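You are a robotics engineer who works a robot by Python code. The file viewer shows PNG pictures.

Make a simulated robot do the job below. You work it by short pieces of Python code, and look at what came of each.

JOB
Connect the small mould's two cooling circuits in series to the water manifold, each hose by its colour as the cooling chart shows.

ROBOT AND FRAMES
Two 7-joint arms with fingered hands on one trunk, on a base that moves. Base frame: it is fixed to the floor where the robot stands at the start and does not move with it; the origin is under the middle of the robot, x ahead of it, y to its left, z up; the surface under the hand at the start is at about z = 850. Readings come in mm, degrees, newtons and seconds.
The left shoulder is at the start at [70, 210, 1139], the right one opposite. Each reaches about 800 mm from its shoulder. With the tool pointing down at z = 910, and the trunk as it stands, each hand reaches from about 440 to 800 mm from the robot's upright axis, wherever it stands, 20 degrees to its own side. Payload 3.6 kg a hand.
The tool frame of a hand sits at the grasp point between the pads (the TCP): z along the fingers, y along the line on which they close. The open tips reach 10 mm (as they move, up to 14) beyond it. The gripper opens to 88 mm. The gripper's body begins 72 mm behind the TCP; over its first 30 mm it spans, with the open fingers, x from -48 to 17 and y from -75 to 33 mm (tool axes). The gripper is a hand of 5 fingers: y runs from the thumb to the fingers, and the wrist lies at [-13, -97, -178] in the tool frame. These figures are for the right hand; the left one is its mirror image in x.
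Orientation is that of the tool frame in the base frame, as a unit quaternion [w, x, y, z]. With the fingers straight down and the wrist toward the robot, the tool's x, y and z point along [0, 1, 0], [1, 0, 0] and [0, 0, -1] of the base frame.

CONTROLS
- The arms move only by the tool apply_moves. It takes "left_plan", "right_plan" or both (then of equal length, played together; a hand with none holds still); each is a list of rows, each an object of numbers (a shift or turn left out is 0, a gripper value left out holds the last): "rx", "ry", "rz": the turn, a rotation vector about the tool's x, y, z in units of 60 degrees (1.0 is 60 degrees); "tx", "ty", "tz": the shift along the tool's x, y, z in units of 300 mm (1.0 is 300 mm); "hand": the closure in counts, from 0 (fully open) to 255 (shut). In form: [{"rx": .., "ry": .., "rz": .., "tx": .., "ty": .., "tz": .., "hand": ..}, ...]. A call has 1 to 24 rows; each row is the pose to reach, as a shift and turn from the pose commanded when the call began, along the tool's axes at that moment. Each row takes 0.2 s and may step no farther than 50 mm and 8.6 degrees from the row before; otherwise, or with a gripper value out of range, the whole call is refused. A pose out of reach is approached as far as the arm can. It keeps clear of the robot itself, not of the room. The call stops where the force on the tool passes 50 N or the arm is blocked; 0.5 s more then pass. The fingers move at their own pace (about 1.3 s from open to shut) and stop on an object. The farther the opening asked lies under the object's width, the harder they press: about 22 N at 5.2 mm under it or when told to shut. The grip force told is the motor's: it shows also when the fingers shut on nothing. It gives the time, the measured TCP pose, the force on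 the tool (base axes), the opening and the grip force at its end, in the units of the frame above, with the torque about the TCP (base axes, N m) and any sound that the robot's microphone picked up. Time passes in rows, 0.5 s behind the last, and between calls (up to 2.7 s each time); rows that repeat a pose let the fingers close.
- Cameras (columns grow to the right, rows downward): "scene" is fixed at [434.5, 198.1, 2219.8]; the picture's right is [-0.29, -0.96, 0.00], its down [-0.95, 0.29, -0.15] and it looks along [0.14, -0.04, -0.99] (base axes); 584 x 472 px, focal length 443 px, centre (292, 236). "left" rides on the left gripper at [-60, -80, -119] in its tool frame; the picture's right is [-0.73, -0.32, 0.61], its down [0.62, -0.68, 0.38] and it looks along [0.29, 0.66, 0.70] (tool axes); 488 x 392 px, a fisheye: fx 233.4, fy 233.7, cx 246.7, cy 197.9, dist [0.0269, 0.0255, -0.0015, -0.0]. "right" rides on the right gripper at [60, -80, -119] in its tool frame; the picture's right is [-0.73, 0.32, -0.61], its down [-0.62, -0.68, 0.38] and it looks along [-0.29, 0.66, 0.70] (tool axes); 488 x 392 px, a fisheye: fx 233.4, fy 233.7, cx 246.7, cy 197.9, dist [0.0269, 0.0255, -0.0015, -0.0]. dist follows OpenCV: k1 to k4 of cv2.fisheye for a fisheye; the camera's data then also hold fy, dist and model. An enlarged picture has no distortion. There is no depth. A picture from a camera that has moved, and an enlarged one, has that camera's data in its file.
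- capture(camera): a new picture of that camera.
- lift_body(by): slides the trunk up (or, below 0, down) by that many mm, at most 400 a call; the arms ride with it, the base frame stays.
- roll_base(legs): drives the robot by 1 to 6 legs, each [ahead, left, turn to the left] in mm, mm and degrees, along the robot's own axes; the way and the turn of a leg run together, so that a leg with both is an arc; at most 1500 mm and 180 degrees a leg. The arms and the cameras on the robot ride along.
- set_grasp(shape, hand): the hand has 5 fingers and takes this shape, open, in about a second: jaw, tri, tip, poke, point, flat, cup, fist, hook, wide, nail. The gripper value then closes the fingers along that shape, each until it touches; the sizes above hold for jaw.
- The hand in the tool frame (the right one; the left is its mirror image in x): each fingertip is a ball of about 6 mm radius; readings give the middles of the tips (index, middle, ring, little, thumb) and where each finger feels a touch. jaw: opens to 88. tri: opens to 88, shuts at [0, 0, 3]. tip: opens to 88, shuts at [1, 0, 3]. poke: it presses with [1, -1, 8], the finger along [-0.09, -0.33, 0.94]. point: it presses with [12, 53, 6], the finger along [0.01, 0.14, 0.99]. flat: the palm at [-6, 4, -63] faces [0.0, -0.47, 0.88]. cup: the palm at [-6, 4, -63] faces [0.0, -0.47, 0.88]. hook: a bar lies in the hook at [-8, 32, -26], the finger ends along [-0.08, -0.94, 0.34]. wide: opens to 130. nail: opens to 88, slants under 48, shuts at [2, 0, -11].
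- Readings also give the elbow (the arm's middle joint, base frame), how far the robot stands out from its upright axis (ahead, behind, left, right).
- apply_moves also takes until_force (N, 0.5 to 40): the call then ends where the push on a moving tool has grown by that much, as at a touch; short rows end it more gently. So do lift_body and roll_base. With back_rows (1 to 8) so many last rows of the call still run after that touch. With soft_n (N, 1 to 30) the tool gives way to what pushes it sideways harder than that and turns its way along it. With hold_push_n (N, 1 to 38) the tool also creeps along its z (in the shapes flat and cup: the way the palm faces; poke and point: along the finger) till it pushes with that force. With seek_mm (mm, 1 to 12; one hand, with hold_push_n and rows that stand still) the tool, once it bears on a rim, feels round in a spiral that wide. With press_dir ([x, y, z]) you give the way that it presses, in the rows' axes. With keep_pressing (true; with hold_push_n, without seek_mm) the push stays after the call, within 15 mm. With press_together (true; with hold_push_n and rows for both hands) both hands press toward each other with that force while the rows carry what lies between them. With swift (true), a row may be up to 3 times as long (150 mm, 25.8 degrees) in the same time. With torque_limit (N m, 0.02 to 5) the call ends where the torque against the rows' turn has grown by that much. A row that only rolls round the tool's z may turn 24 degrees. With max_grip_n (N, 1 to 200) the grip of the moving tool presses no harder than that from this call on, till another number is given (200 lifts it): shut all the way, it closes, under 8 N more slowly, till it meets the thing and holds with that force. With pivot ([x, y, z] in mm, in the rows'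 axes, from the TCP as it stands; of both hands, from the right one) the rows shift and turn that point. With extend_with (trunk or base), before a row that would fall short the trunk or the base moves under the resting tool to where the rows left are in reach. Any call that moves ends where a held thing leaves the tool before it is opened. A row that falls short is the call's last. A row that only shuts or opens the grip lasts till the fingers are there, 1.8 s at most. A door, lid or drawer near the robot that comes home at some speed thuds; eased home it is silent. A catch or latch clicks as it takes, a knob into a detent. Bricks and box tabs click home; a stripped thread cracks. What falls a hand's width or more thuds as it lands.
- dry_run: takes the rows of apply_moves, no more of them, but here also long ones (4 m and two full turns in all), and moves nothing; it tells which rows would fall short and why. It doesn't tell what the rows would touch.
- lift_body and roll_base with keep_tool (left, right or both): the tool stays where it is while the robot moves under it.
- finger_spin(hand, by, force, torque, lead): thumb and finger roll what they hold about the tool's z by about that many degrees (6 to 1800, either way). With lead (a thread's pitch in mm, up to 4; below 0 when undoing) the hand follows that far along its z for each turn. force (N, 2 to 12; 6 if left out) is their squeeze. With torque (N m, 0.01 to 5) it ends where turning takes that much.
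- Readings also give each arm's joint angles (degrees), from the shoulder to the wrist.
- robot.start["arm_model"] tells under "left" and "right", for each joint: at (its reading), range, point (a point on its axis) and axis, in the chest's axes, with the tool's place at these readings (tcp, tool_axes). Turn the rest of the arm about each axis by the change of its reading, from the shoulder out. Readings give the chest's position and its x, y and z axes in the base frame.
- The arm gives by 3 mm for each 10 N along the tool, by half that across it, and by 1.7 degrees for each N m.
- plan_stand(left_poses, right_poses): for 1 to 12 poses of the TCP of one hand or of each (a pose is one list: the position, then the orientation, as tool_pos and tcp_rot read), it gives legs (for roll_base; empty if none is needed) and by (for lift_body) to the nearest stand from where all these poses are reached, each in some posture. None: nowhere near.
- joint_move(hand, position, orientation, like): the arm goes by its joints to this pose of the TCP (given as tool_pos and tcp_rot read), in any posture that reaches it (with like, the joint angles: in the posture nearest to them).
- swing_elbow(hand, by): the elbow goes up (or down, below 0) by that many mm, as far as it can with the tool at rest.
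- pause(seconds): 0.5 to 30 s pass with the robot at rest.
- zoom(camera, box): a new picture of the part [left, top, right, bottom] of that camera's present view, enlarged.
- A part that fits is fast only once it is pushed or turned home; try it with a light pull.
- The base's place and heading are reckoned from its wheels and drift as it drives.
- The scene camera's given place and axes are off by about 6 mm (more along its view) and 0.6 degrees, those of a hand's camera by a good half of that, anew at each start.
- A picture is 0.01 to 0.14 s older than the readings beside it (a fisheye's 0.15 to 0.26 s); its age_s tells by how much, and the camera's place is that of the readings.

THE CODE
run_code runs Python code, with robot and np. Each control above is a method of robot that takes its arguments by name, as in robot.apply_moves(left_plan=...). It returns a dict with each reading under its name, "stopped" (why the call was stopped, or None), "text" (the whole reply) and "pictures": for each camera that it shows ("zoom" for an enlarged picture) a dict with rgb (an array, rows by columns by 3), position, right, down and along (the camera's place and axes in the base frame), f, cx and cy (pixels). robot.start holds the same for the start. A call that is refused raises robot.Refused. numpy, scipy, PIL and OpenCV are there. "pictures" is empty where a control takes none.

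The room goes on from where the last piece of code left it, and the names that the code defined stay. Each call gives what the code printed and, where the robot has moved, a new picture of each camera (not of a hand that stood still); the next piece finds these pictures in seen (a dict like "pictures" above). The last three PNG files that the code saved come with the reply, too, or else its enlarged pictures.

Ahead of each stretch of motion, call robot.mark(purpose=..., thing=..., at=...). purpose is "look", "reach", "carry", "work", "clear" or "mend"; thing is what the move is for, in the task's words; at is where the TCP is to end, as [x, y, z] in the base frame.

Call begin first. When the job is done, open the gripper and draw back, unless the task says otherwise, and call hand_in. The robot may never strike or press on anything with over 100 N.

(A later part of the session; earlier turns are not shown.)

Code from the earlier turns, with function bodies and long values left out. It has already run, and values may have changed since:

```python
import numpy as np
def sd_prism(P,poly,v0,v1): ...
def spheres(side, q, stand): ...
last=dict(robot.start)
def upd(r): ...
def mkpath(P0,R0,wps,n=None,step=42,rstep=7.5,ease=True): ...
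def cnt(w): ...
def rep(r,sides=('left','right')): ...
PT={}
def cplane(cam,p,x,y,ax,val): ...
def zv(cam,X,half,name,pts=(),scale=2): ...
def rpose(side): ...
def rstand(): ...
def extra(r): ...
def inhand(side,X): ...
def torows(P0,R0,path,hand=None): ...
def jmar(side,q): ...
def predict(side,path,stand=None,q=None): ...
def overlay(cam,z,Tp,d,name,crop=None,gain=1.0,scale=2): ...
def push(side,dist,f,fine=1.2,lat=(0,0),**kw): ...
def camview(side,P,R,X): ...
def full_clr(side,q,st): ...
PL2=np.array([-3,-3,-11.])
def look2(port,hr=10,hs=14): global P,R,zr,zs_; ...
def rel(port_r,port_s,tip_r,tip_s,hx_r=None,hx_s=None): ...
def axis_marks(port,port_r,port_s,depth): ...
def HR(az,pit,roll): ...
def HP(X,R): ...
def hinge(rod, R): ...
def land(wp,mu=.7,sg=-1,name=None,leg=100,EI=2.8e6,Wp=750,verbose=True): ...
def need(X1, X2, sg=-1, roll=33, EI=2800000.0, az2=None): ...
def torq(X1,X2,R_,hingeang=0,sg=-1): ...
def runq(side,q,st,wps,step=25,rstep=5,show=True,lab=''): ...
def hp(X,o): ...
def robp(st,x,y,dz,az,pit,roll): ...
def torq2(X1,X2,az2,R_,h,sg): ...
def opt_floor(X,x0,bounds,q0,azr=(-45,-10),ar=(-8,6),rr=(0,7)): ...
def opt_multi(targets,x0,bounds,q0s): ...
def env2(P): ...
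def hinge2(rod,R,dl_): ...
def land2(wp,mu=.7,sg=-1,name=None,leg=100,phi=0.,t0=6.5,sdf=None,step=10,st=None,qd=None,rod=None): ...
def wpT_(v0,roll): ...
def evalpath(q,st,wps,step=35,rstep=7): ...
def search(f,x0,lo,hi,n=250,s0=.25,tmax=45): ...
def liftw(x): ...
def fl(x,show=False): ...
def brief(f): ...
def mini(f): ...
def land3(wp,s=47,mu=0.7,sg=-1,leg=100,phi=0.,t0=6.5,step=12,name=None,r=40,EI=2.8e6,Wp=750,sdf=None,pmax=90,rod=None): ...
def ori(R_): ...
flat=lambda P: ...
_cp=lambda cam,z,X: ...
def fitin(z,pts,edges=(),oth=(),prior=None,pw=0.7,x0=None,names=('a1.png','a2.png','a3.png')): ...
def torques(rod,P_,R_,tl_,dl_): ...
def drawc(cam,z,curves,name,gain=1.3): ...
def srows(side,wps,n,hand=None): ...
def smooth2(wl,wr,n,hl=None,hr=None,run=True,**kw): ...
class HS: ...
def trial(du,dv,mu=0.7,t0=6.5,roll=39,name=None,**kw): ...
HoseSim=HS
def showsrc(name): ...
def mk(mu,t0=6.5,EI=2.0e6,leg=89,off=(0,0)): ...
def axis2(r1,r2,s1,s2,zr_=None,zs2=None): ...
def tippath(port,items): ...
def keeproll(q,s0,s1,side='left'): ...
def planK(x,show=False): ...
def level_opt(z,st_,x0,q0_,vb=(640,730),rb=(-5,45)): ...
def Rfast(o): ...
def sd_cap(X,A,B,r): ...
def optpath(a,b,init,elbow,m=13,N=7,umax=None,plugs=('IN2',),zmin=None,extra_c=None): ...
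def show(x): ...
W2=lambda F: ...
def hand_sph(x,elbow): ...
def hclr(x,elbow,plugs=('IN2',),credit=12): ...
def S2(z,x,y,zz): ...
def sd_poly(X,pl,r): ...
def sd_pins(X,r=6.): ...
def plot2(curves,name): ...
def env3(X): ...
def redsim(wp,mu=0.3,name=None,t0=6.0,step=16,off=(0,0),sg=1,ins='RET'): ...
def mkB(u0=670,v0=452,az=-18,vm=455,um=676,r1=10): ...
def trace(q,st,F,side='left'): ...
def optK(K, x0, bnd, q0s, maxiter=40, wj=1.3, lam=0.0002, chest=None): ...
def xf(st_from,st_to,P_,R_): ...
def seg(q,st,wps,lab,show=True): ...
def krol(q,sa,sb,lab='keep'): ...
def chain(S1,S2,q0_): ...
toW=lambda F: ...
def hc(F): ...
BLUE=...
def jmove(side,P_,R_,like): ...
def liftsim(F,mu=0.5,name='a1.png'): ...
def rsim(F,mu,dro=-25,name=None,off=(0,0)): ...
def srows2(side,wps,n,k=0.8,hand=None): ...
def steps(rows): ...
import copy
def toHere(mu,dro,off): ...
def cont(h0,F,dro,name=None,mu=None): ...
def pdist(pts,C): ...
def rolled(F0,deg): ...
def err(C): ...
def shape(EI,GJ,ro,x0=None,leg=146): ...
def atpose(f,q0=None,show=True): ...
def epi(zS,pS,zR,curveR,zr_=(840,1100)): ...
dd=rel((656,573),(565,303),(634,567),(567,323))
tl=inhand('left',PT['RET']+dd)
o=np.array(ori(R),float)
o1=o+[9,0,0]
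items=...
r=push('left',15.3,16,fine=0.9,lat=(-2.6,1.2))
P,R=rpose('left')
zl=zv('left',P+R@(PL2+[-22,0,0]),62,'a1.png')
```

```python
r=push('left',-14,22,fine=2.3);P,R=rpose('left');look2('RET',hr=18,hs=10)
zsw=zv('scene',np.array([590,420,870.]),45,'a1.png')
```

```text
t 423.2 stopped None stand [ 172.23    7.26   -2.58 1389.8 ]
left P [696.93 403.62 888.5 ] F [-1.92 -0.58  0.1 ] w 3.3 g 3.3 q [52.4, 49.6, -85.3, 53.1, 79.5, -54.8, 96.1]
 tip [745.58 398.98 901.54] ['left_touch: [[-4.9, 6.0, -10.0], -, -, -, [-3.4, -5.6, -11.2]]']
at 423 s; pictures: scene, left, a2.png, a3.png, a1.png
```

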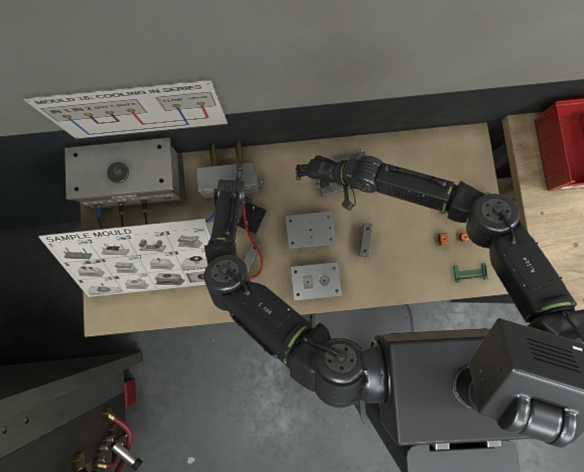

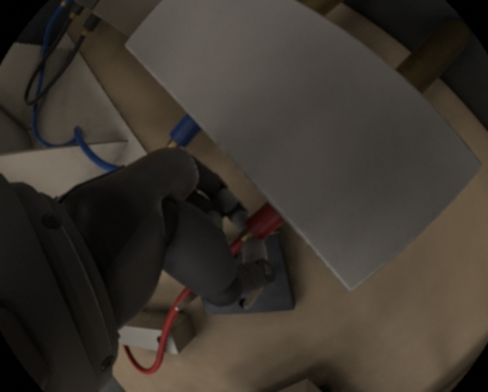

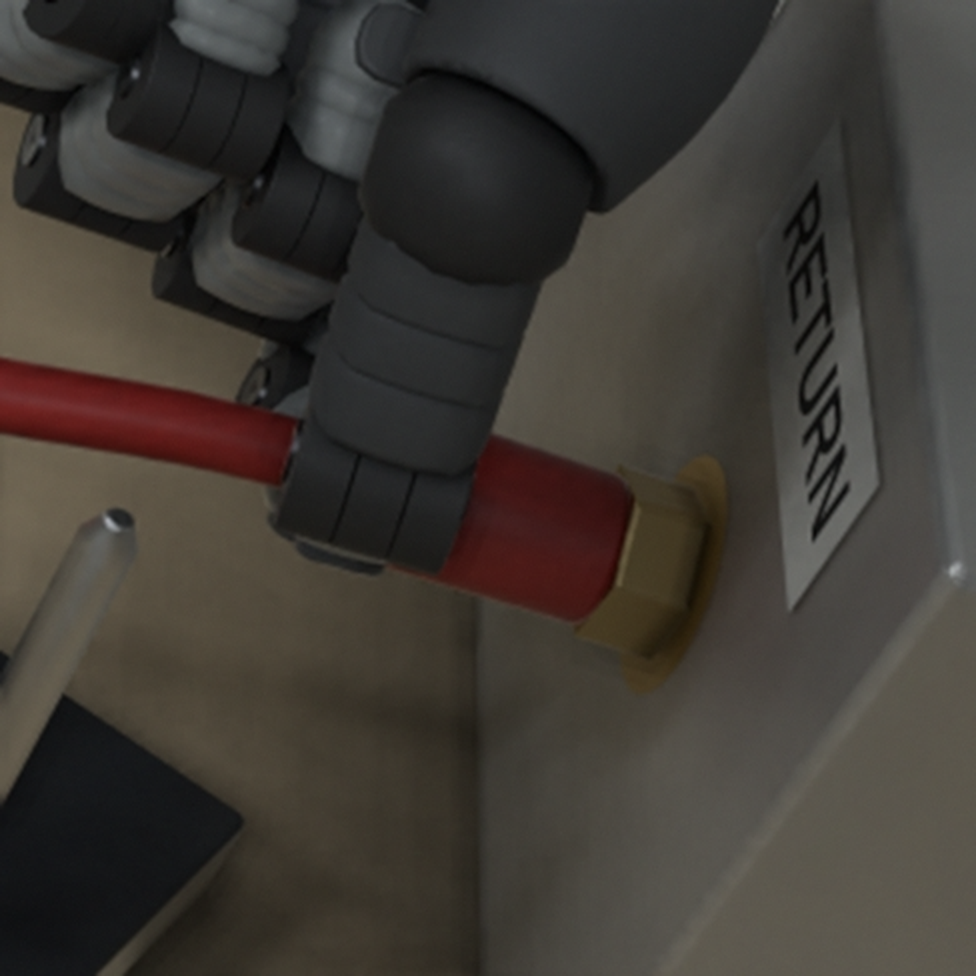

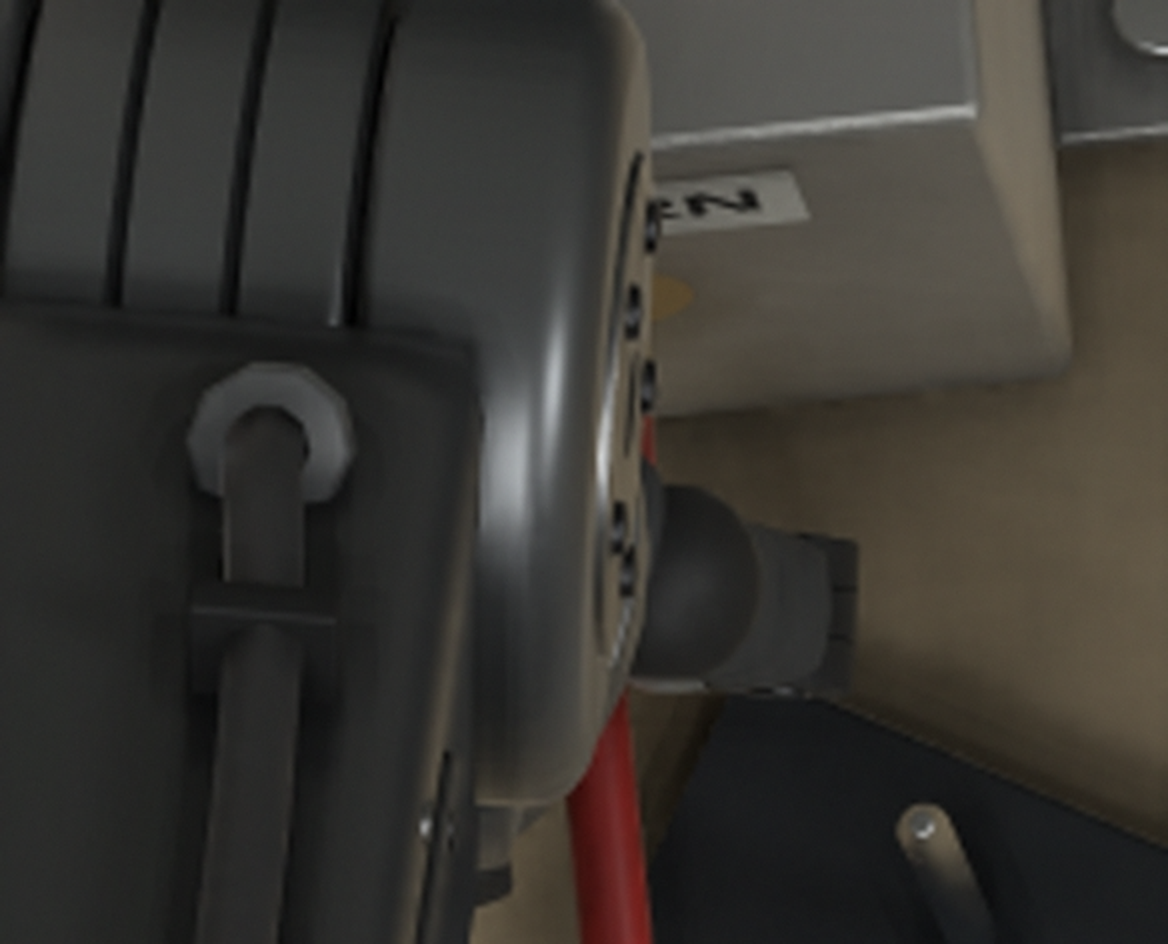

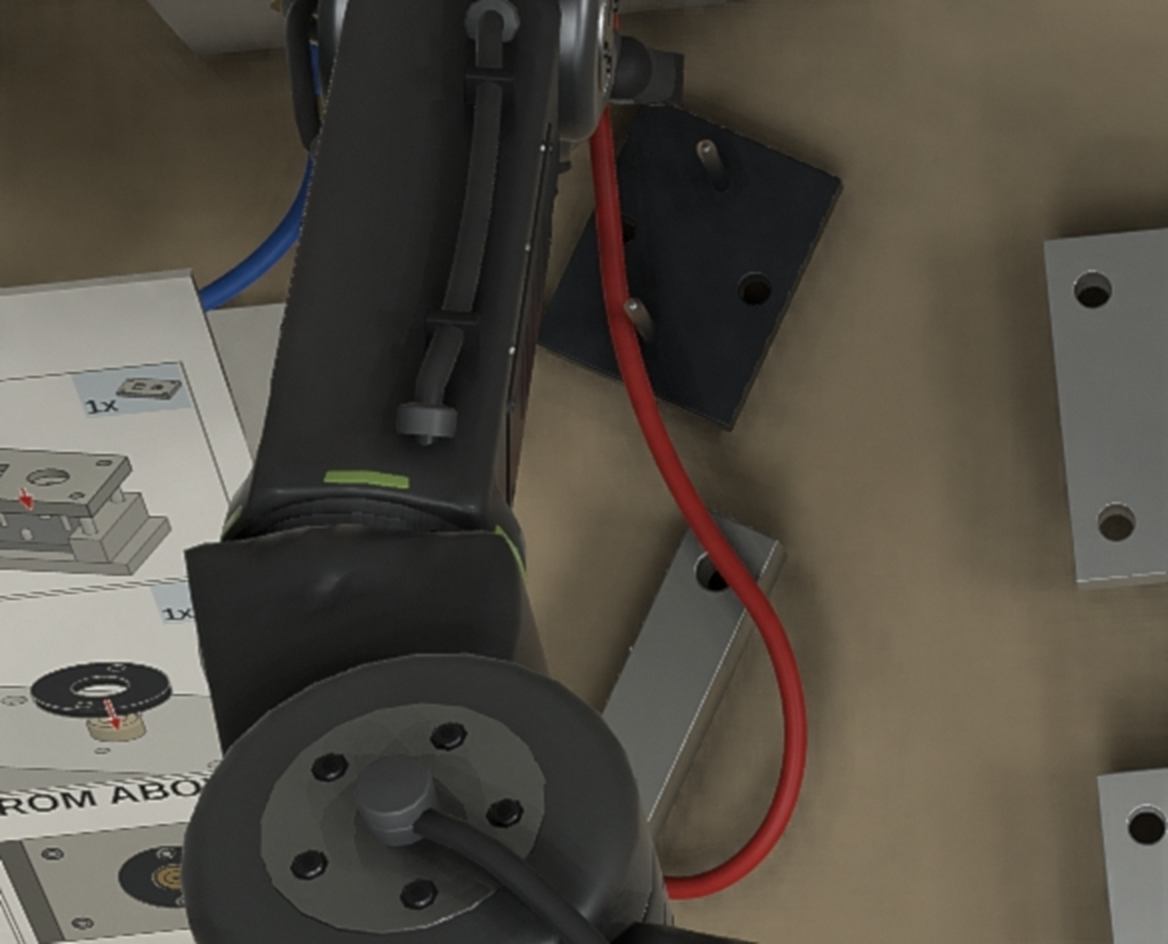

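```python
r=push('left',-6,7,fine=1.5);P,R=rpose('left');look2('RET',hr=18,hs=10)
zrw=zv('right',np.array([580,430,870.]),85,'a1.png')
```

```text
t 424.8 stopped stopped in row 4 (left hand): the force on the tool changed by as much as was asked; the commanded pose now lies on the row's line, as far along as the tool got stand [ 173.82    6.96   -2.57 1389.9 ]
left P [695.84 404.01 890.3 ] F [ 3.88 -1.07 -1.5 ] w 3.3 g 6.8 q [52.2, 50.4, -85.2, 54.6, 79.1, -54.9, 96.8]
 tip [744.51 399.26 903.28] ['left_touch: [[-3.3, 3.9, -10.9], -, -, -, [-3.7, -5.5, -11.1]]', "stopped in row 4 (left hand): the force on the tool changed by as much as was asked; the commanded pose now lies on the row's line, as far along as the tool got"]
at 425 s; pictures: scene, a2.png, a3.png, a1.png
```

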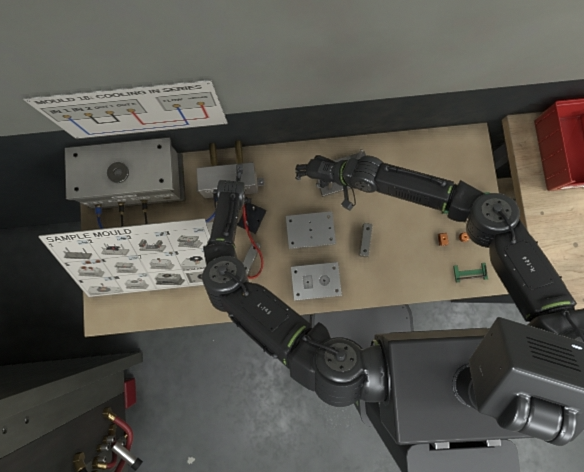

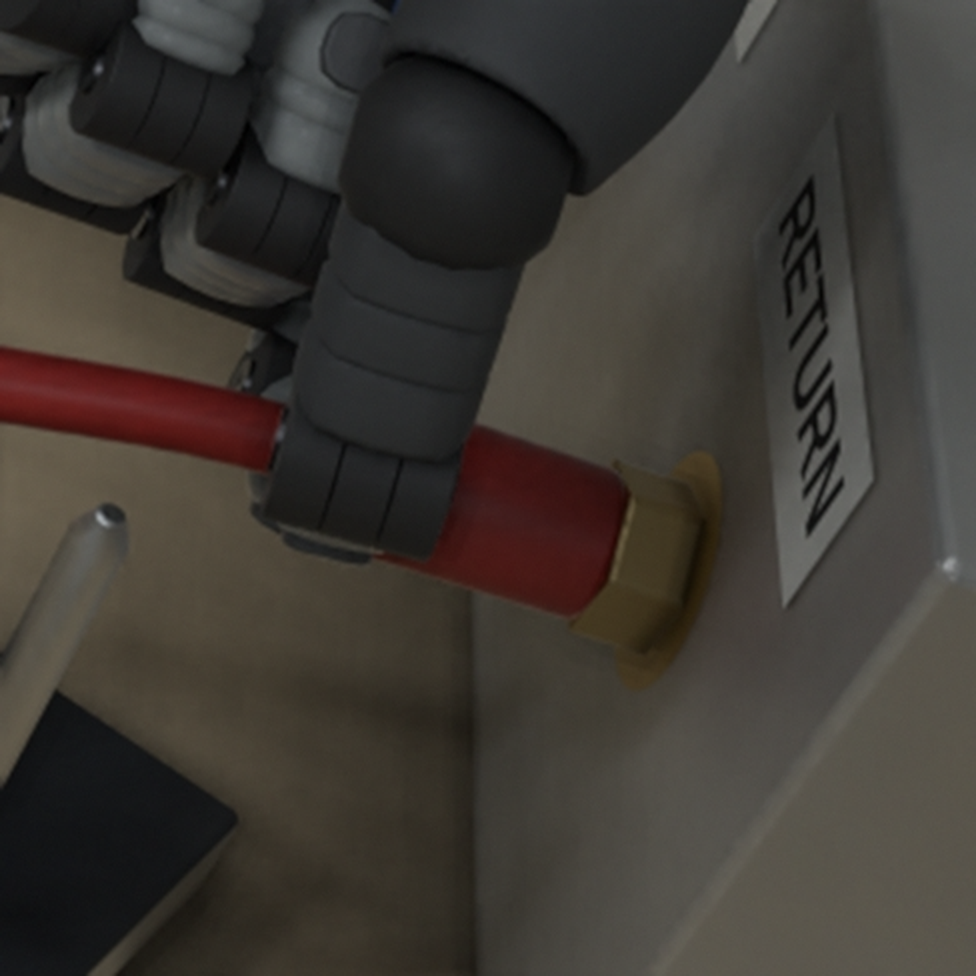

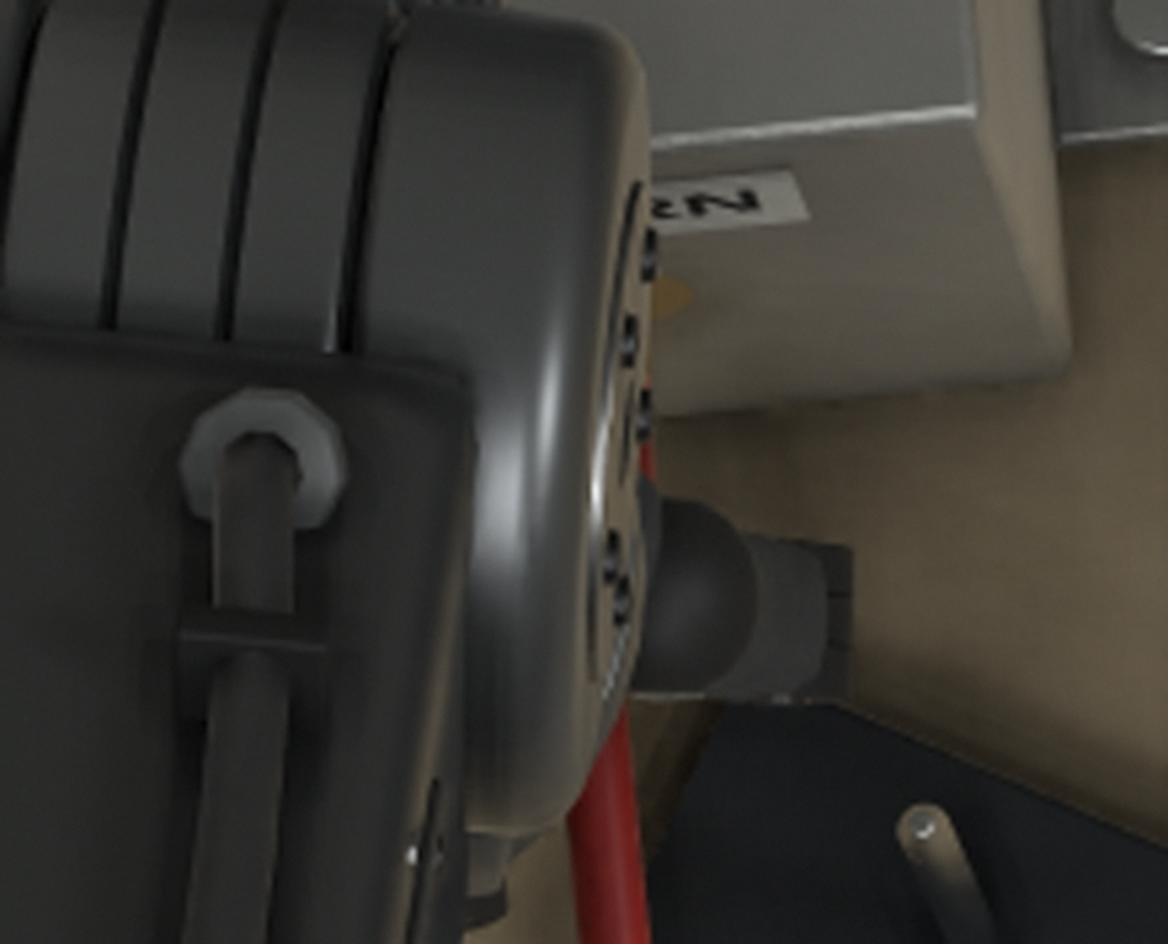

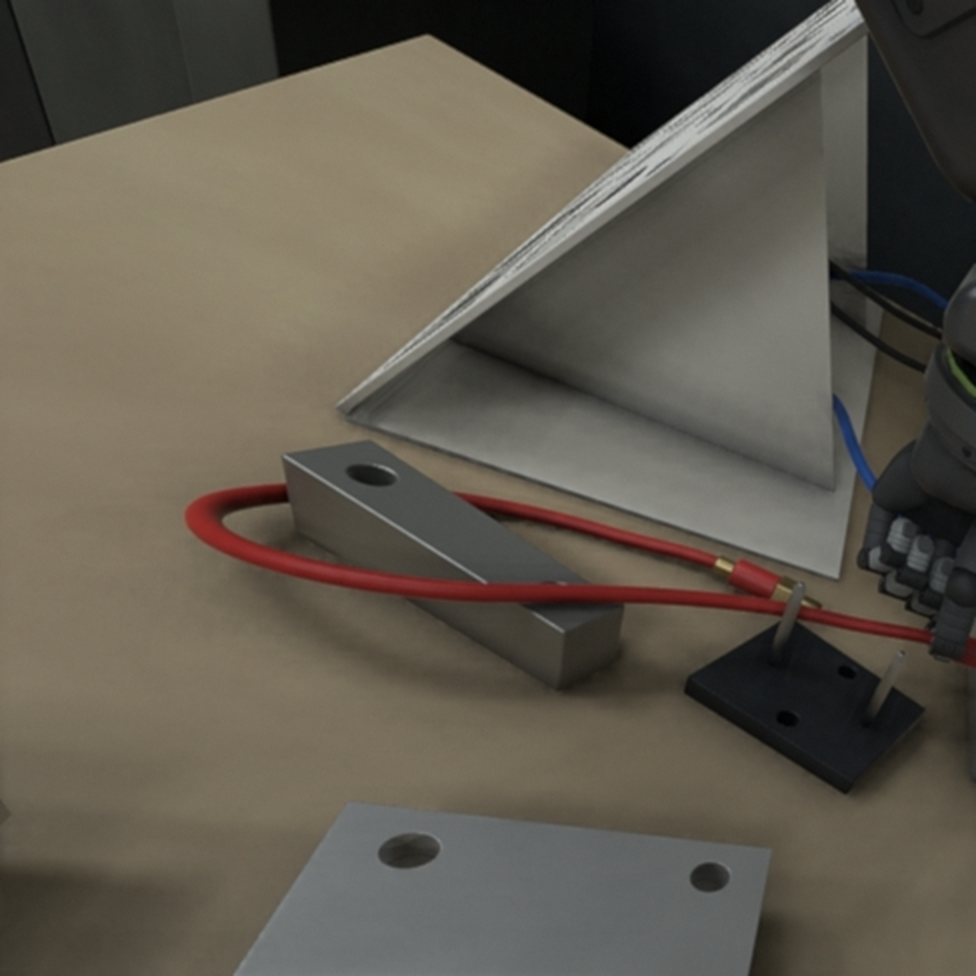

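```python
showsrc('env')
print(cplane('right',zrw,822/2,606/2,2,858).round(1),cplane('right',zrw,716/2,565/2,2,858).round(1))
loop=epi(zsw,[(620,300),(660,450),(720,550),(785,650),(795,760),(750,865),(690,887)],zrw,[(930,632),(780,606),(620,595),(500,592),(400,583),(300,565),(230,545),(200,520),(225,500),(285,492)],(850,930));print(loop)
```

```text
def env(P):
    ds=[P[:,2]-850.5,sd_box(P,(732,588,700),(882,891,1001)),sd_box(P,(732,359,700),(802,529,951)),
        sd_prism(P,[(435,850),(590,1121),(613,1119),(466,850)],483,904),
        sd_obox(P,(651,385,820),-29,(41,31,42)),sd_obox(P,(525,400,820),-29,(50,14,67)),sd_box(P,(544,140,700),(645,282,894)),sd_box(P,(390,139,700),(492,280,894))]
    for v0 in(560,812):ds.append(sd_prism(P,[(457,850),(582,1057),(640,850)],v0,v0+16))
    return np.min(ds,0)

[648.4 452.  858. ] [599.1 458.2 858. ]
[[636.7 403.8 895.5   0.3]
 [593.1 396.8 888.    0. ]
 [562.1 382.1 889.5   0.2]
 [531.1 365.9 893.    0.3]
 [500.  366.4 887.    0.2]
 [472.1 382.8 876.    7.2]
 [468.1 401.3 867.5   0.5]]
at 425 s; pictures: none, as the robot has not moved
```

```python
def env4(X):
    rib=sd_prism(X,[(457,800),(560,1030),(582,1057),(654,800)],558,578)
    return np.minimum(np.minimum(np.minimum(env2(X),rib),sd_pins(X,4.)),np.minimum(sd_poly(X,BLUE,5.),sd_cap(X,(732,484.5,899),(708,484.5,899),8)))
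def mk2(EI=3.5e6,GJ=0.3,mu=0.6,t0=8.0,ky=0.6):
    h=HoseSim(leg=146,EI=EI,mu=mu,t0=t0,sg=-1,sdf=env4,ky=ky);s=h.rod;s.GJ=GJ;h.y0=0;h.P,h.R=hp((602,457.8,858.5),(-7,3,4));h.phi=-3;h.yaw=0;s.x[:]=0
    h.pin=[(s.N,np.array([696.4,404.7,899.6]),300.),(s.N+1,np.array([746.4,404.7,899.6]),300.)]
    tgt=np.array([(599,458,858),(560,461,855),(520,455,855),(490,442,858),(472,420,863),(468,401,867),(473,383,876),(500,366,887),(531,366,893),(562,382,891),(593,397,890),(637,405,896),(696,404.7,899.6)],float)
    L=np.r_[0,np.cumsum(np.linalg.norm(np.diff(tgt,axis=0),axis=1))];X=np.array([np.interp(np.linspace(0,L[-1],s.N+1),L,tgt[:,i]) for i in range(3)]).T
    s.solve(*h.cl(),pin=h.pin+[(i,X[i],20.) for i in range(2,s.N)],it=1500);h.Pp=s.kin(s.x,*h.cl())[0]
    [h.step(h.P,h.R,True) for _ in range(4)];return h
g0=mk2();print(g0.rod.N,g0.Pp[::3].round().tolist());plot2([g0.Pp,g0.Pp],'a1.png')
def run2(g0,F,name=None,step=14,verbose=True):
    h=copy.deepcopy(g0);h.out=h.out[-1:]
    for f in F:
        h.run([(f[:3],f[3:])],step=step);h.step(h.P,h.R);d=h.d();ap=h.Pp[np.argmin(h.Pp[:,0])]
        if verbose:print(f,'phi',round(h.phi),'yaw',round(h.yaw),'tq',np.round(h.tq(),1),'plug az/pit',np.round(np.degrees([np.arctan2(d[1],d[0]),np.arcsin(d[2])])),'apex',ap.round())
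    if name:plot2(h.out[::3]+[h.out[-1]],name)
    return h
H1=[(602,457,880,-7,0,4),(605,455,930,-7,-4,4),(615,452,985,-7,-6,4),(650,455,1000,-7,0,6),(690,470,990,-7,5,8)]
g1=run2(g0,H1,'a2.png')
H2=[(695,520,960,-5,3,8),(695,575,930,0,0,8),(685,615,908,0,0,8),(681,634.8,901,0,0,8)]
g2=run2(g1,H2,'a3.png')
```

```text
25 [[599.0, 458.0, 858.0], [549.0, 463.0, 859.0], [502.0, 449.0, 865.0], [471.0, 412.0, 877.0], [488.0, 369.0, 887.0], [536.0, 363.0, 890.0], [580.0, 388.0, 891.0], [628.0, 402.0, 893.0], [678.0, 405.0, 897.0]]
(602, 457, 880, -7, 0, 4) phi -3 yaw -1 tq [0.8 3.8 1.7] plug az/pit [-8. -3.] apex [471. 394. 870.]
(605, 455, 930, -7, -4, 4) phi -3 yaw 3 tq [-0.  -1.  -4.6] plug az/pit [-5. -7.] apex [480. 390. 872.]
(615, 452, 985, -7, -6, 4) phi 6 yaw 4 tq [-0.8 -7.7 -6. ] plug az/pit [-3. -0.] apex [492. 409. 890.]
(650, 455, 1000, -7, 0, 6) phi 6 yaw 4 tq [-1.7 -5.4 -7.1] plug az/pit [-2.  6.] apex [504. 407. 906.]
(690, 470, 990, -7, 5, 8) phi 6 yaw 5 tq [-0.6 -2.2 -8.2] plug az/pit [-1. 10.] apex [519. 397. 902.]
(695, 520, 960, -5, 3, 8) phi 6 yaw 2 tq [-0.5 -2.6 -2.1] plug az/pit [-3.  9.] apex [527. 478. 861.]
(695, 575, 930, 0, 0, 8) phi 6 yaw 4 tq [ 0.1 -1.2 -6.5] plug az/pit [5. 5.] apex [530. 505. 856.]
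(685, 615, 908, 0, 0, 8) phi 4 yaw 9 tq [ -2.8   6.7 -13.9] plug az/pit [9. 3.] apex [530. 503. 864.]
(681, 634.8, 901, 0, 0, 8) phi 1 yaw 10 tq [ -1.    6.9 -14.6] plug az/pit [10. -0.] apex [533. 514. 865.]
at 425 s; pictures: a1.png, a2.png, a3.png
```

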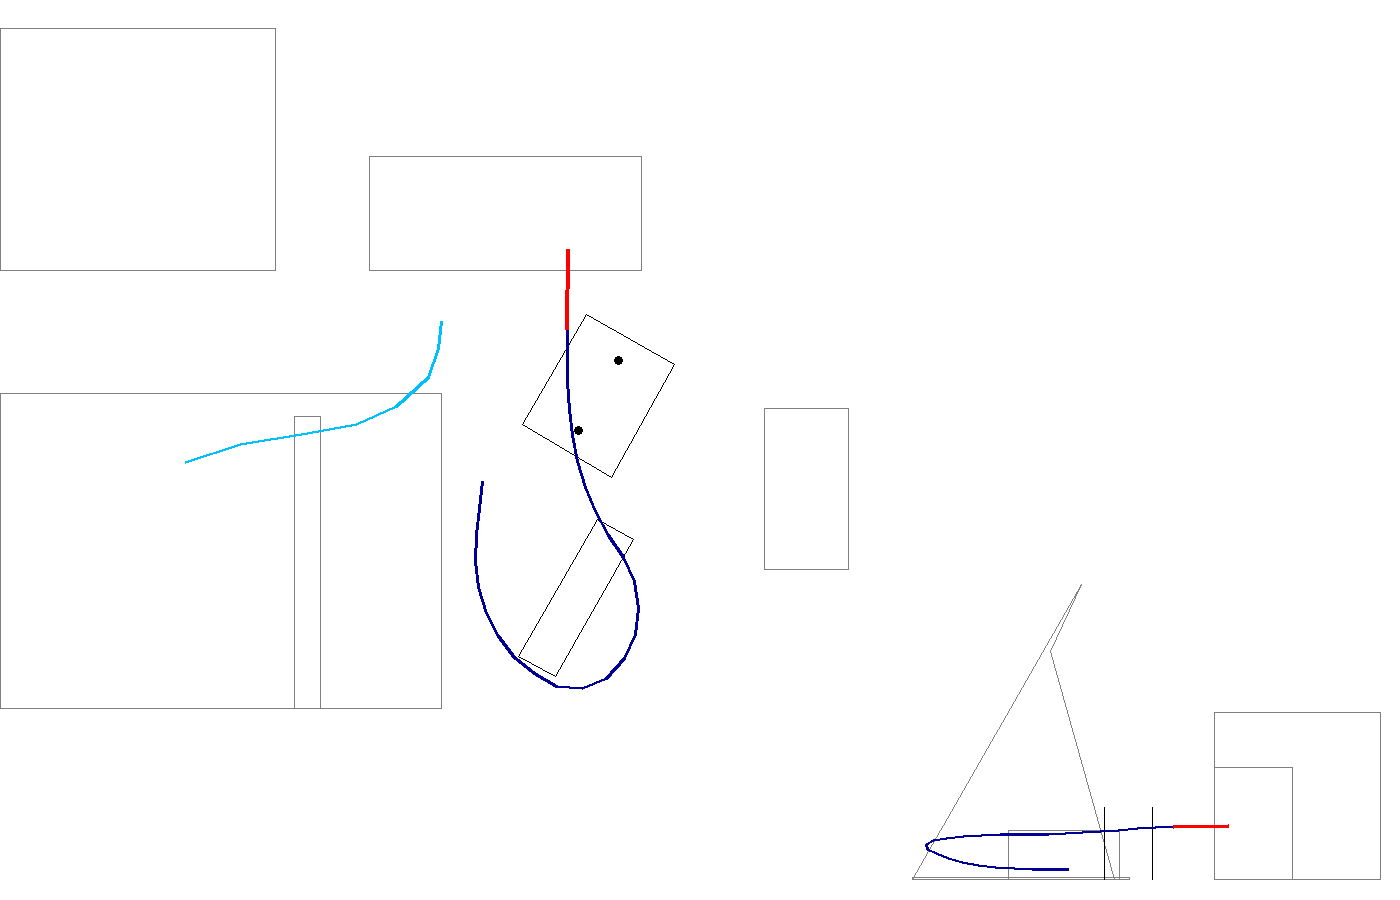

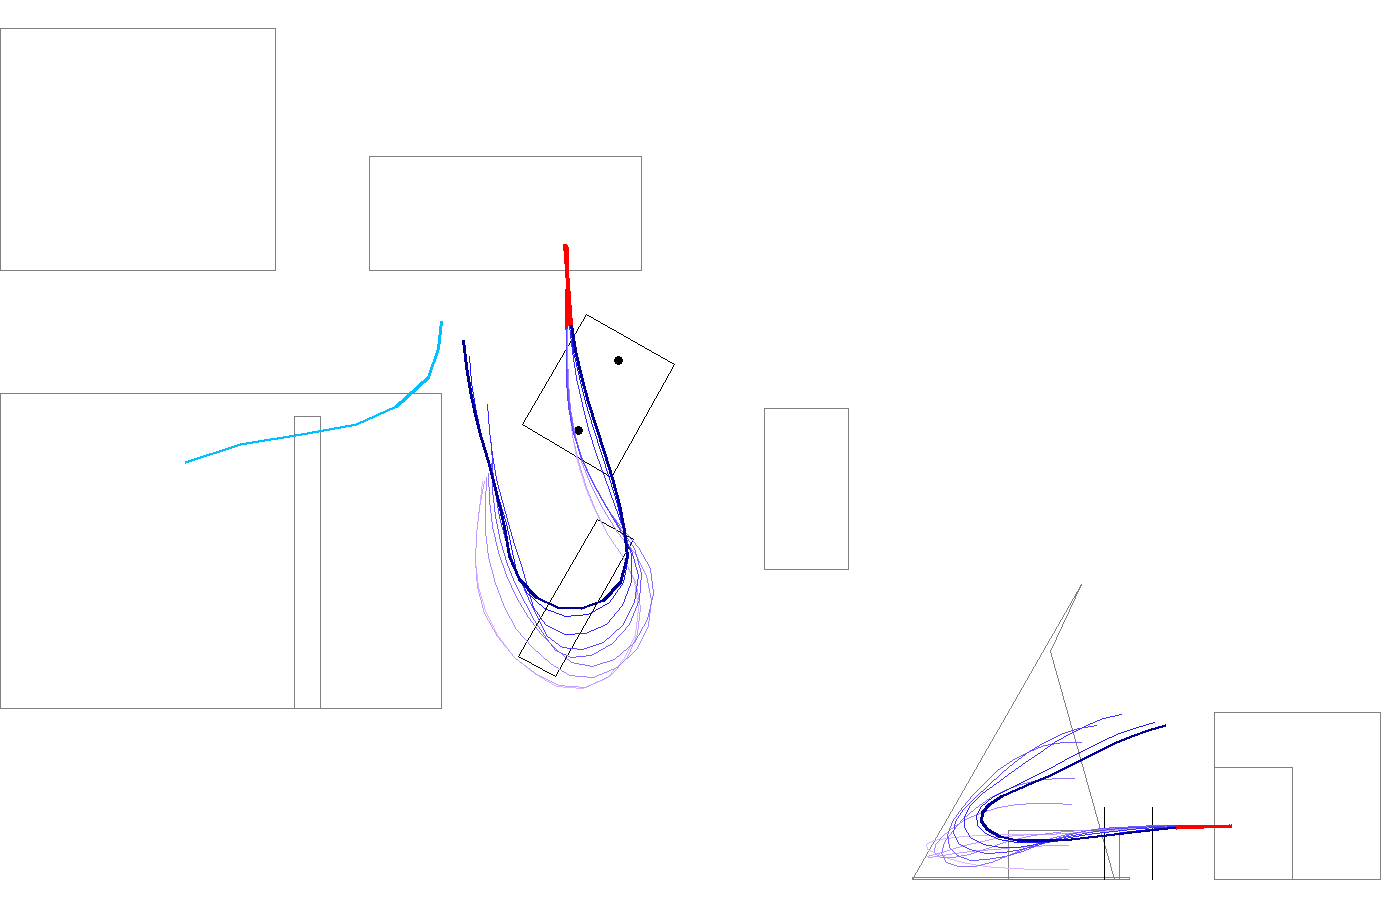

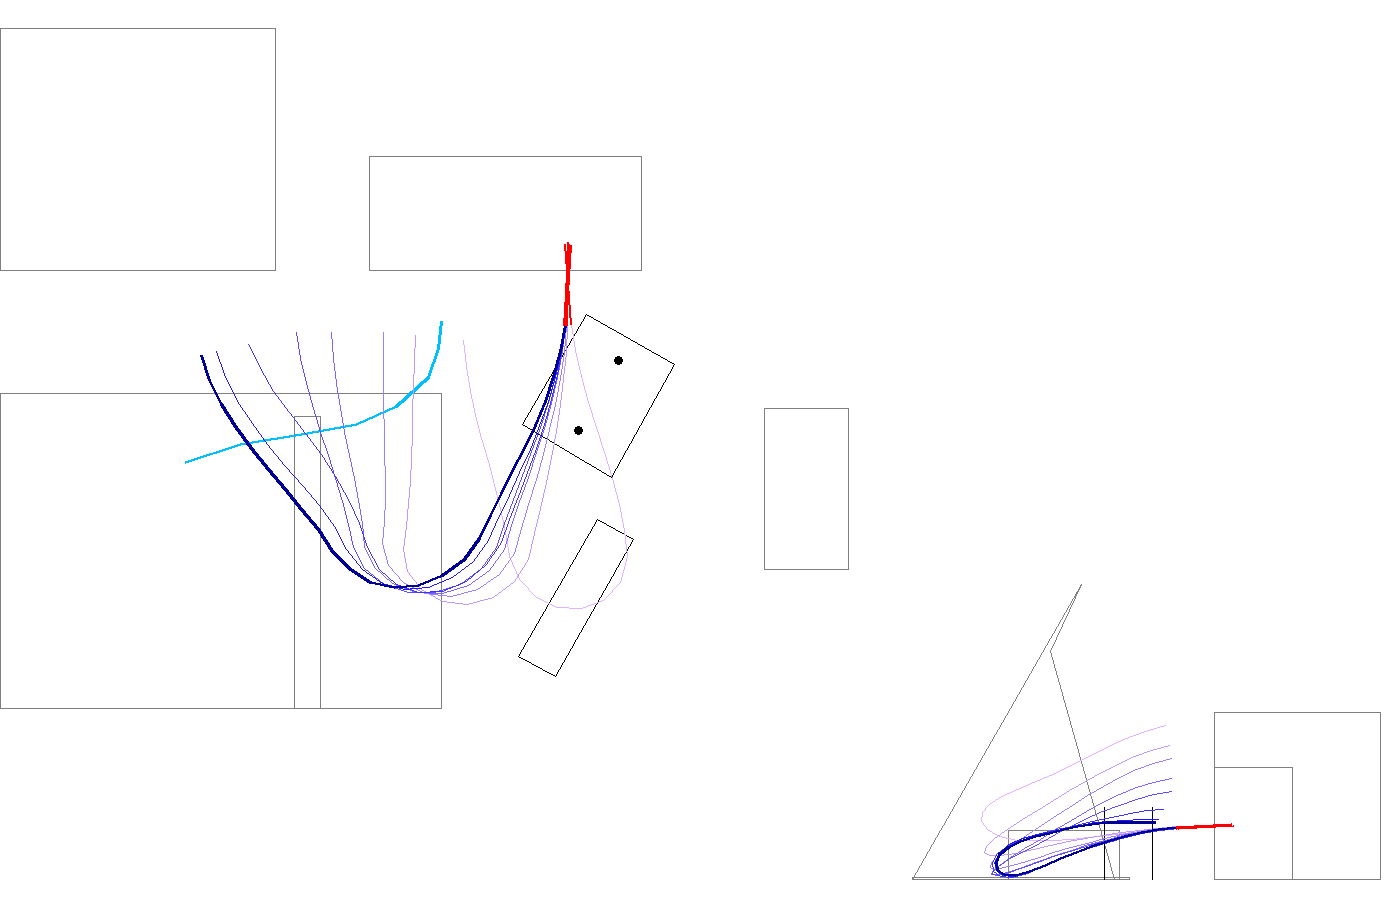

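```python
def env4(X):
    rib=np.minimum(sd_prism(X,[(457,800),(556,1030),(572,1050),(642,800)],552,584),sd_cap(X,(639,568,800),(567,568,1057),15.))
    return np.minimum(np.minimum(np.minimum(env2(X),rib),sd_pins(X,6.)),np.minimum(sd_poly(X,BLUE,5.5),sd_cap(X,(732,484.5,899),(708,484.5,899),8)))
g0=mk2();g1=run2(g0,H1,'a1.png',step=12)
H2=[(695,520,960,-5,3,8),(695,550,945,-3,0,8),(695,575,930,0,0,8),(690,600,918,0,0,8),(685,620,908,0,0,8),(681,634.8,901,0,0,8)]
g2=run2(g1,H2,'a2.png',step=8)
```

```text
(602, 457, 880, -7, 0, 4) phi -3 yaw -1 tq [0.9 3.5 1.7] plug az/pit [-8. -3.] apex [471. 394. 869.]
(605, 455, 930, -7, -4, 4) phi -3 yaw 1 tq [ 1.4  0.5 -1.8] plug az/pit [-7. -7.] apex [476. 407. 869.]
(615, 452, 985, -7, -6, 4) phi 1 yaw 3 tq [-0.7 -7.4 -4. ] plug az/pit [-4. -5.] apex [488. 415. 897.]
(650, 455, 1000, -7, 0, 6) phi 1 yaw 1 tq [-1.8 -4.1 -1.5] plug az/pit [-5.  1.] apex [497. 438. 913.]
(690, 470, 990, -7, 5, 8) phi 1 yaw 1 tq [-1.3 -2.3 -0.1] plug az/pit [-6.  6.] apex [517. 455. 894.]
(695, 520, 960, -5, 3, 8) phi 1 yaw 1 tq [-0.9 -3.6 -2.6] plug az/pit [-4.  4.] apex [526. 478. 866.]
(695, 550, 945, -3, 0, 8) phi 1 yaw 2 tq [-0.8 -4.1 -4.7] plug az/pit [-1.  0.] apex [527. 484. 860.]
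(695, 575, 930, 0, 0, 8) phi 1 yaw 5 tq [-0.7 -2.3 -8.3] plug az/pit [5. 0.] apex [529. 502. 859.]
(690, 600, 918, 0, 0, 8) phi 1 yaw 11 tq [ -3.1   4.  -18. ] plug az/pit [11. -1.] apex [530. 500. 867.]
(685, 620, 908, 0, 0, 8) phi -9 yaw 14 tq [-13.6   6.7 -23.5] plug az/pit [ 13. -11.] apex [536. 487. 868.]
(681, 634.8, 901, 0, 0, 8) phi -32 yaw 10 tq [-33.3   7.2 -16.5] plug az/pit [  7. -33.] apex [544. 498. 876.]
at 425 s; pictures: a1.png, a2.png
```

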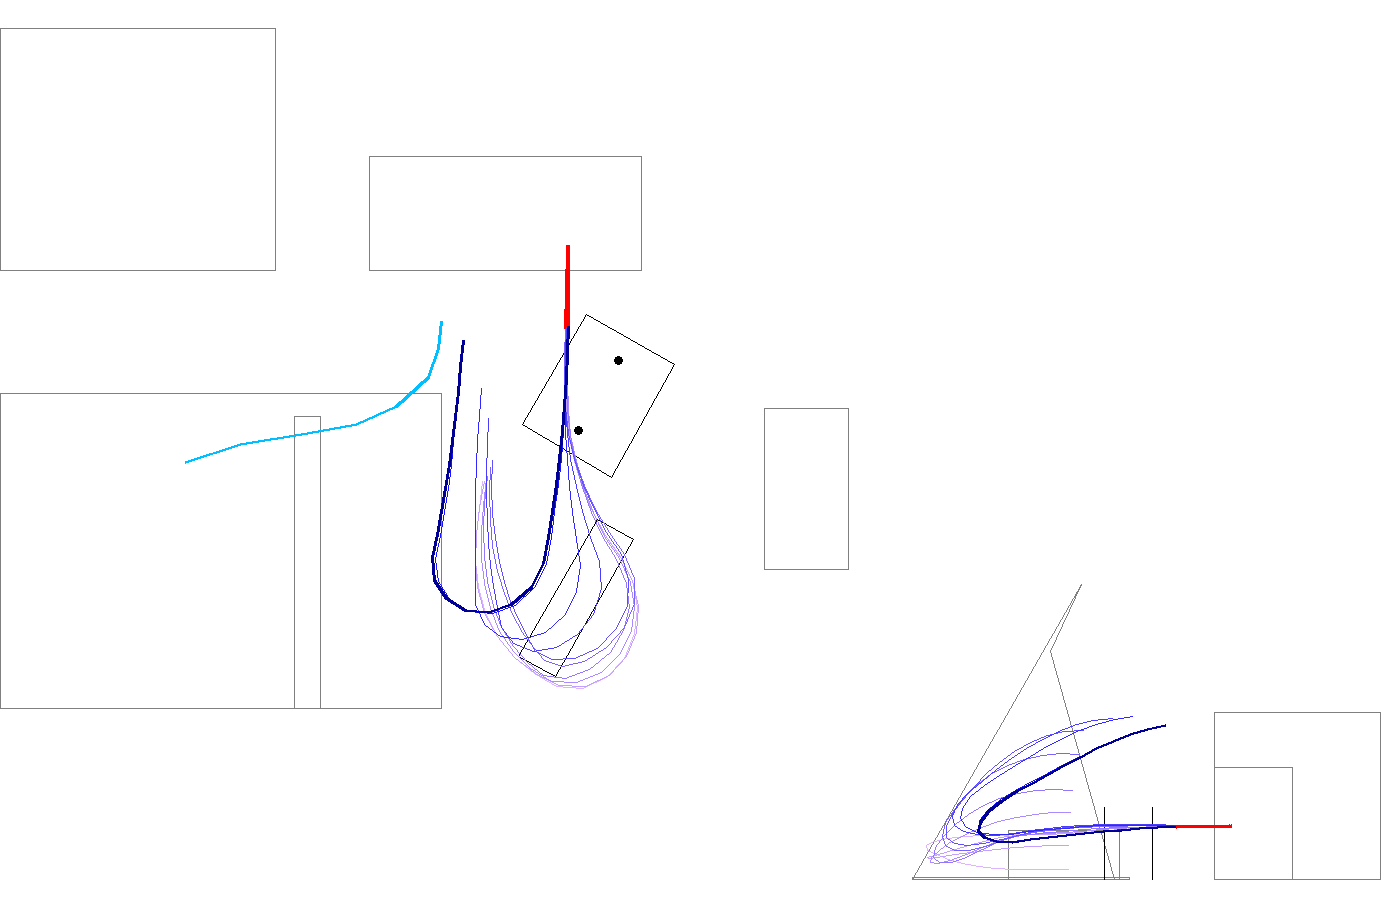

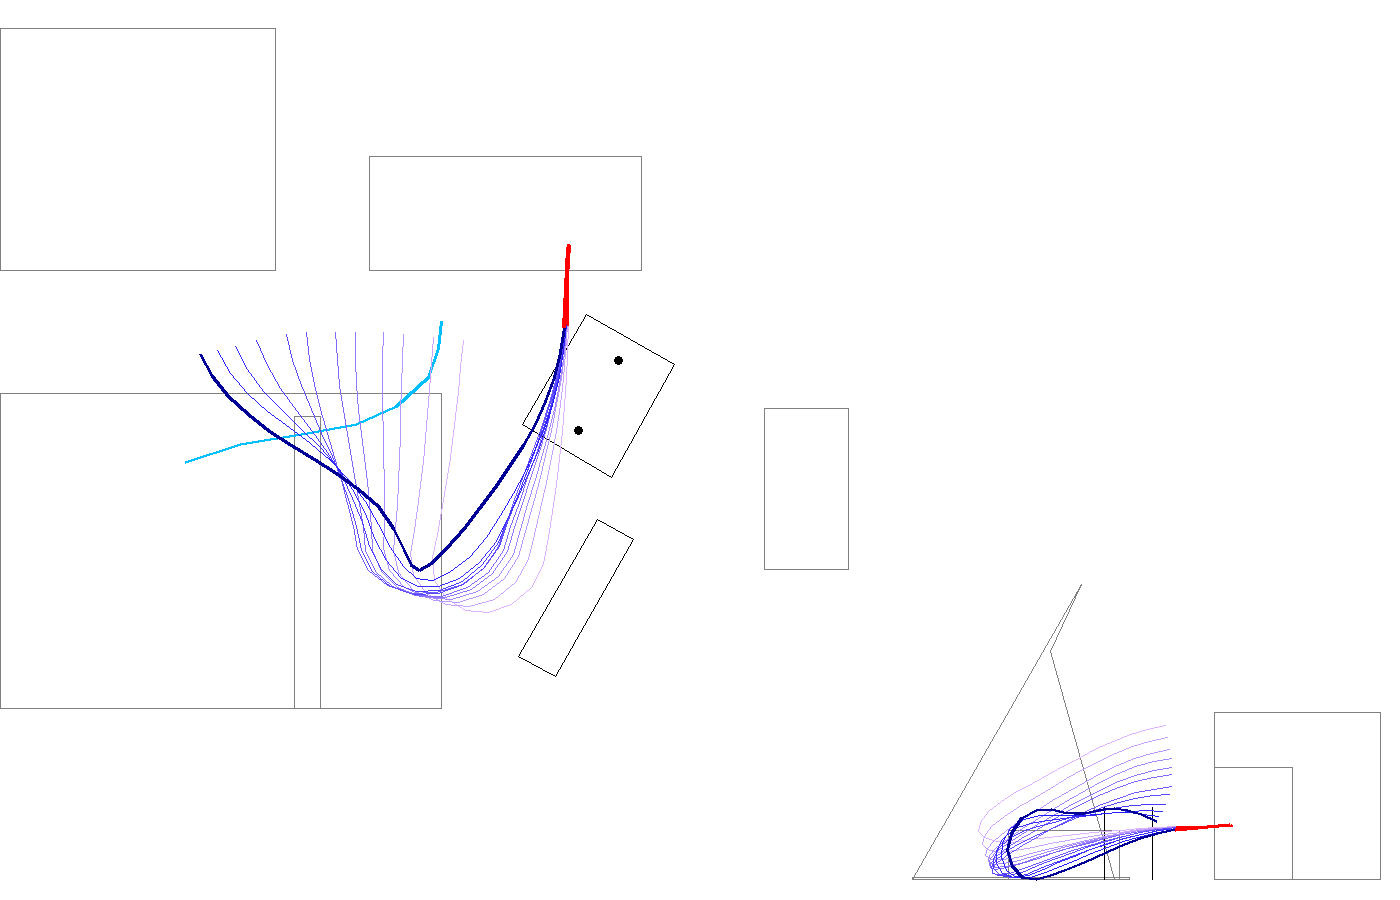

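```python
SC=np.array([388,279,2216.])
def los(q,st,X):
    S_,r_,_,_=spheres('left',q,st);d=(SC-X)/np.linalg.norm(SC-X);v=S_-X;dist=np.linalg.norm(v-np.outer(v@d,d),axis=1)-r_;return dist[20:].min().round()
qn=np.array(last['left_joint angles'],float);S2r=rstand()
Fp=[(698,412,912,-4,1,33),(685,425,945,-5,2,28),(630,452,940,-7,3,12),(603,457,890,-7,3,4),(602,457.8,858.5,-7,3,4)]
qp=seg(qn,S2r,W2(Fp),'pick')
H1=[(602,457,880,-7,0,4),(605,455,930,-7,-4,4),(620,450,985,-7,-6,6),(655,450,1005,-7,0,12),(692,460,1005,-7,5,18)]
ql=seg(qp,S2r,W2(H1),'lift')
H2=[(700,520,975,-5,3,28),(698,575,945,-3,0,35),(690,610,922,-4,-2,36),(683,632,906,-5,-3,36)]
for S3 in[(220,396,-52),(200,350,-50),(150,330,-52),(200,300,-40),(150,300,-58),(220,330,-60),(220,250,-45)]:
    S3=np.r_[S3,1390.];print(S3);q=krol(ql,S2r,S3);q=seg(q,S3,W2(H2),'carry');print('    los',los(q,S3,PT['OUT2']),los(q,S3,PT['OUT2']-[25,0,0]));q=seg(q,S3,W2([(705,634.8,900,-3,-3,36)]),'push')
```

```text
pick     jm 18 card 18 mould 108 err 0.0 q [46, 58, -98, 76, 36, -59, 139] elb [ 395.  448. 1256.]
  lift     jm 3 card 9 mould 77 err 0.0 q [62, 66, -89, 78, 62, -64, 110] elb [ 398.  472. 1320.]
[ 220.  396.  -52. 1390.]
  keep     jm 0 card 26 mould 63 err 13.0 q [-65, 75, 24, 128, 50, -79, 172] elb [ 635.  696. 1337.]
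  carry    jm 0 card -17 mould 14 err 0.0 q [-66, 39, 32, 101, 59, -59, 116] elb [ 468.  755. 1273.]
    los 15.0 14.0
  push     jm 4 card -12 mould 5 err 0.0 q [-62, 41, 31, 96, 61, -60, 116] elb [ 483.  749. 1264.]
[ 200.  350.  -50. 1390.]
  keep     jm 3 card 26 mould 71 err 15.3 q [50, 98, -96, 124, 59, -68, 169] elb [ 633.  643. 1397.]
  carry    jm 3 card 15 mould 15 err 0.8 q [38, 96, -123, 92, 116, -9, 106] elb [ 630.  645. 1385.]
    los 13.0 13.0
  push     jm 19 card 39 mould 5 err 0.0 q [44, 94, -128, 86, 129, -12, 95] elb [ 634.  640. 1375.]
[ 150.  330.  -52. 1390.]
  keep     jm 3 card 26 mould 77 err 0.0 q [50, 100, -98, 118, 58, -62, 169] elb [ 586.  614. 1404.]
  carry    jm 2 card 16 mould 14 err 0.7 q [60, 94, -145, 78, 151, -17, 72] elb [ 590.  610. 1372.]
    los 11.0 15.0
  push     jm 2 card 33 mould 7 err 6.5 q [61, 92, -145, 75, 151, -20, 75] elb [ 596.  602. 1366.]
[ 200.  300.  -40. 1390.]
  keep     jm 2 card 26 mould 77 err 0.0 q [51, 92, -96, 124, 52, -71, 170] elb [ 596.  646. 1375.]
  carry    jm 8 card 15 mould 14 err 0.1 q [40, 93, -115, 86, 110, -19, 103] elb [ 584.  656. 1373.]
    los 13.0 13.0
  push     jm 32 card 31 mould 5 err 0.0 q [41, 90, -115, 80, 118, -22, 98] elb [ 591.  649. 1362.]
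[ 150.  300.  -58. 1390.]
  keep     jm 3 card 26 mould 77 err 0.0 q [47, 110, -106, 118, 56, -50, 169] elb [ 585.  566. 1438.]
  carry    jm 8 card 16 mould 14 err 36.2 q [51, 102, -139, 86, 132, -13, 91] elb [ 596.  559. 1402.]
    los -26.0 -20.0
  push     jm 8 card 24 mould 15 err 41.7 q [52, 101, -139, 82, 132, -15, 93] elb [ 600.  554. 1397.]
[ 220.  330.  -60. 1390.]
  keep     jm 6 card 22 mould 74 err 0.0 q [91, 126, -138, 131, 42, -73, 166] elb [ 581.  648. 1366.]
  carry    jm 2 card -8 mould 14 err 0.0 q [102, 144, -145, 88, 77, -45, 99] elb [ 488.  672. 1317.]
    los 12.0 13.0
  push     jm 1 card 2 mould 5 err 0.0 q [105, 142, -146, 83, 79, -46, 99] elb [ 503.  666. 1306.]
[ 220.  250.  -45. 1390.]
  keep     jm 0 card 26 mould 77 err 0.0 q [47, 105, -104, 127, 46, -58, 172] elb [ 601.  598. 1421.]
  carry    jm 6 card 18 mould 14 err 13.4 q [45, 97, -132, 86, 132, -12, 82] elb [ 616.  588. 1388.]
    los -9.0 -21.0
  push     jm 15 card 36 mould 9 err 17.2 q [47, 96, -132, 82, 132, -14, 85] elb [ 621.  583. 1381.]
at 425 s; pictures: none, as the robot has not moved
```

```python
H1=[(602,457,880,-7,1,4),(604,452,930,-7,0,8),(614,440,980,-8,0,14),(655,442,1003,-9,3,23),(692,455,1003,-10,5,30)]
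ql=seg(qp,S2r,W2(H1),'lift');S3=np.array([200,300,-40,1390.]);q=krol(ql,S2r,S3);q=seg(q,S3,W2(H2),'carry')
Pn,Rn=rpose('left')
pl=[(Pn+[2,0,0],Rn),(Pn+[3,0,0],Rn),(Pn+[3,0,0]-2*Rn[:,2],Rn)]
wps=[(Pn+[3,0,0]-16*Rn[:,2],Rn)]+W2([(686,425,940,-5,2,28),(640,448,945,-7,3,14),(608,457,915,-7,4,6),(602,458,888,-7,4,4)])
pl+=mkpath(*pl[-1],wps,n=12);hl=[cnt(14)]+[cnt(21)]*5+[cnt(24)]*(len(pl)-6)
qs,_=predict('left',pl);print(min(jmar('left',x) for x in qs),[full_clr('left',x,S2r)[0] for x in qs],[round((sd_pins(spheres('left',x,S2r)[0],2.5)-spheres('left',x,S2r)[1]).min()) for x in qs],[round((sd_poly(spheres('left',x,S2r)[0],BLUE,3.3)-spheres('left',x,S2r)[1]).min()) for x in qs])
rl=torows(Pn,Rn,pl,hl);print(steps(rl));t=robot.dry_run(left_plan=rl)['text'].split('\n')[0];print(t)
```

```text
lift     jm 12 card 7 mould 78 err 0.1 q [62, 66, -87, 71, 79, -60, 92] elb [ 397.  472. 1320.]
  keep     jm 11 card 23 mould 78 err 0.0 q [50, 97, -97, 122, 55, -54, 161] elb [ 579.  660. 1392.]
  carry    jm 13 card 15 mould 14 err 0.2 q [40, 93, -115, 86, 110, -19, 103] elb [ 584.  656. 1373.]
18.011460086944112 [20, 20, 19, 18, 18, 20, 22, 24, 25, 28, 23, 16, 17, 20, 23] [11, 12, 13, 16, 26, 37, 41, 43, 38, 35, 33, 29, 31, 33, 31] [18, 18, 17, 15, 16, 24, 29, 33, 36, 38, 41, 37, 32, 28, 27]
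([2, 1, 2, 7, 17, 21, 13, 13, 13, 13, 15, 22, 19, 16, 7], [0, 0, 0, 0, 1, 3, 3, 3, 3, 3, 3, 3, 3, 1, 0])
every row is in reach
at 425 s; pictures: scene
```

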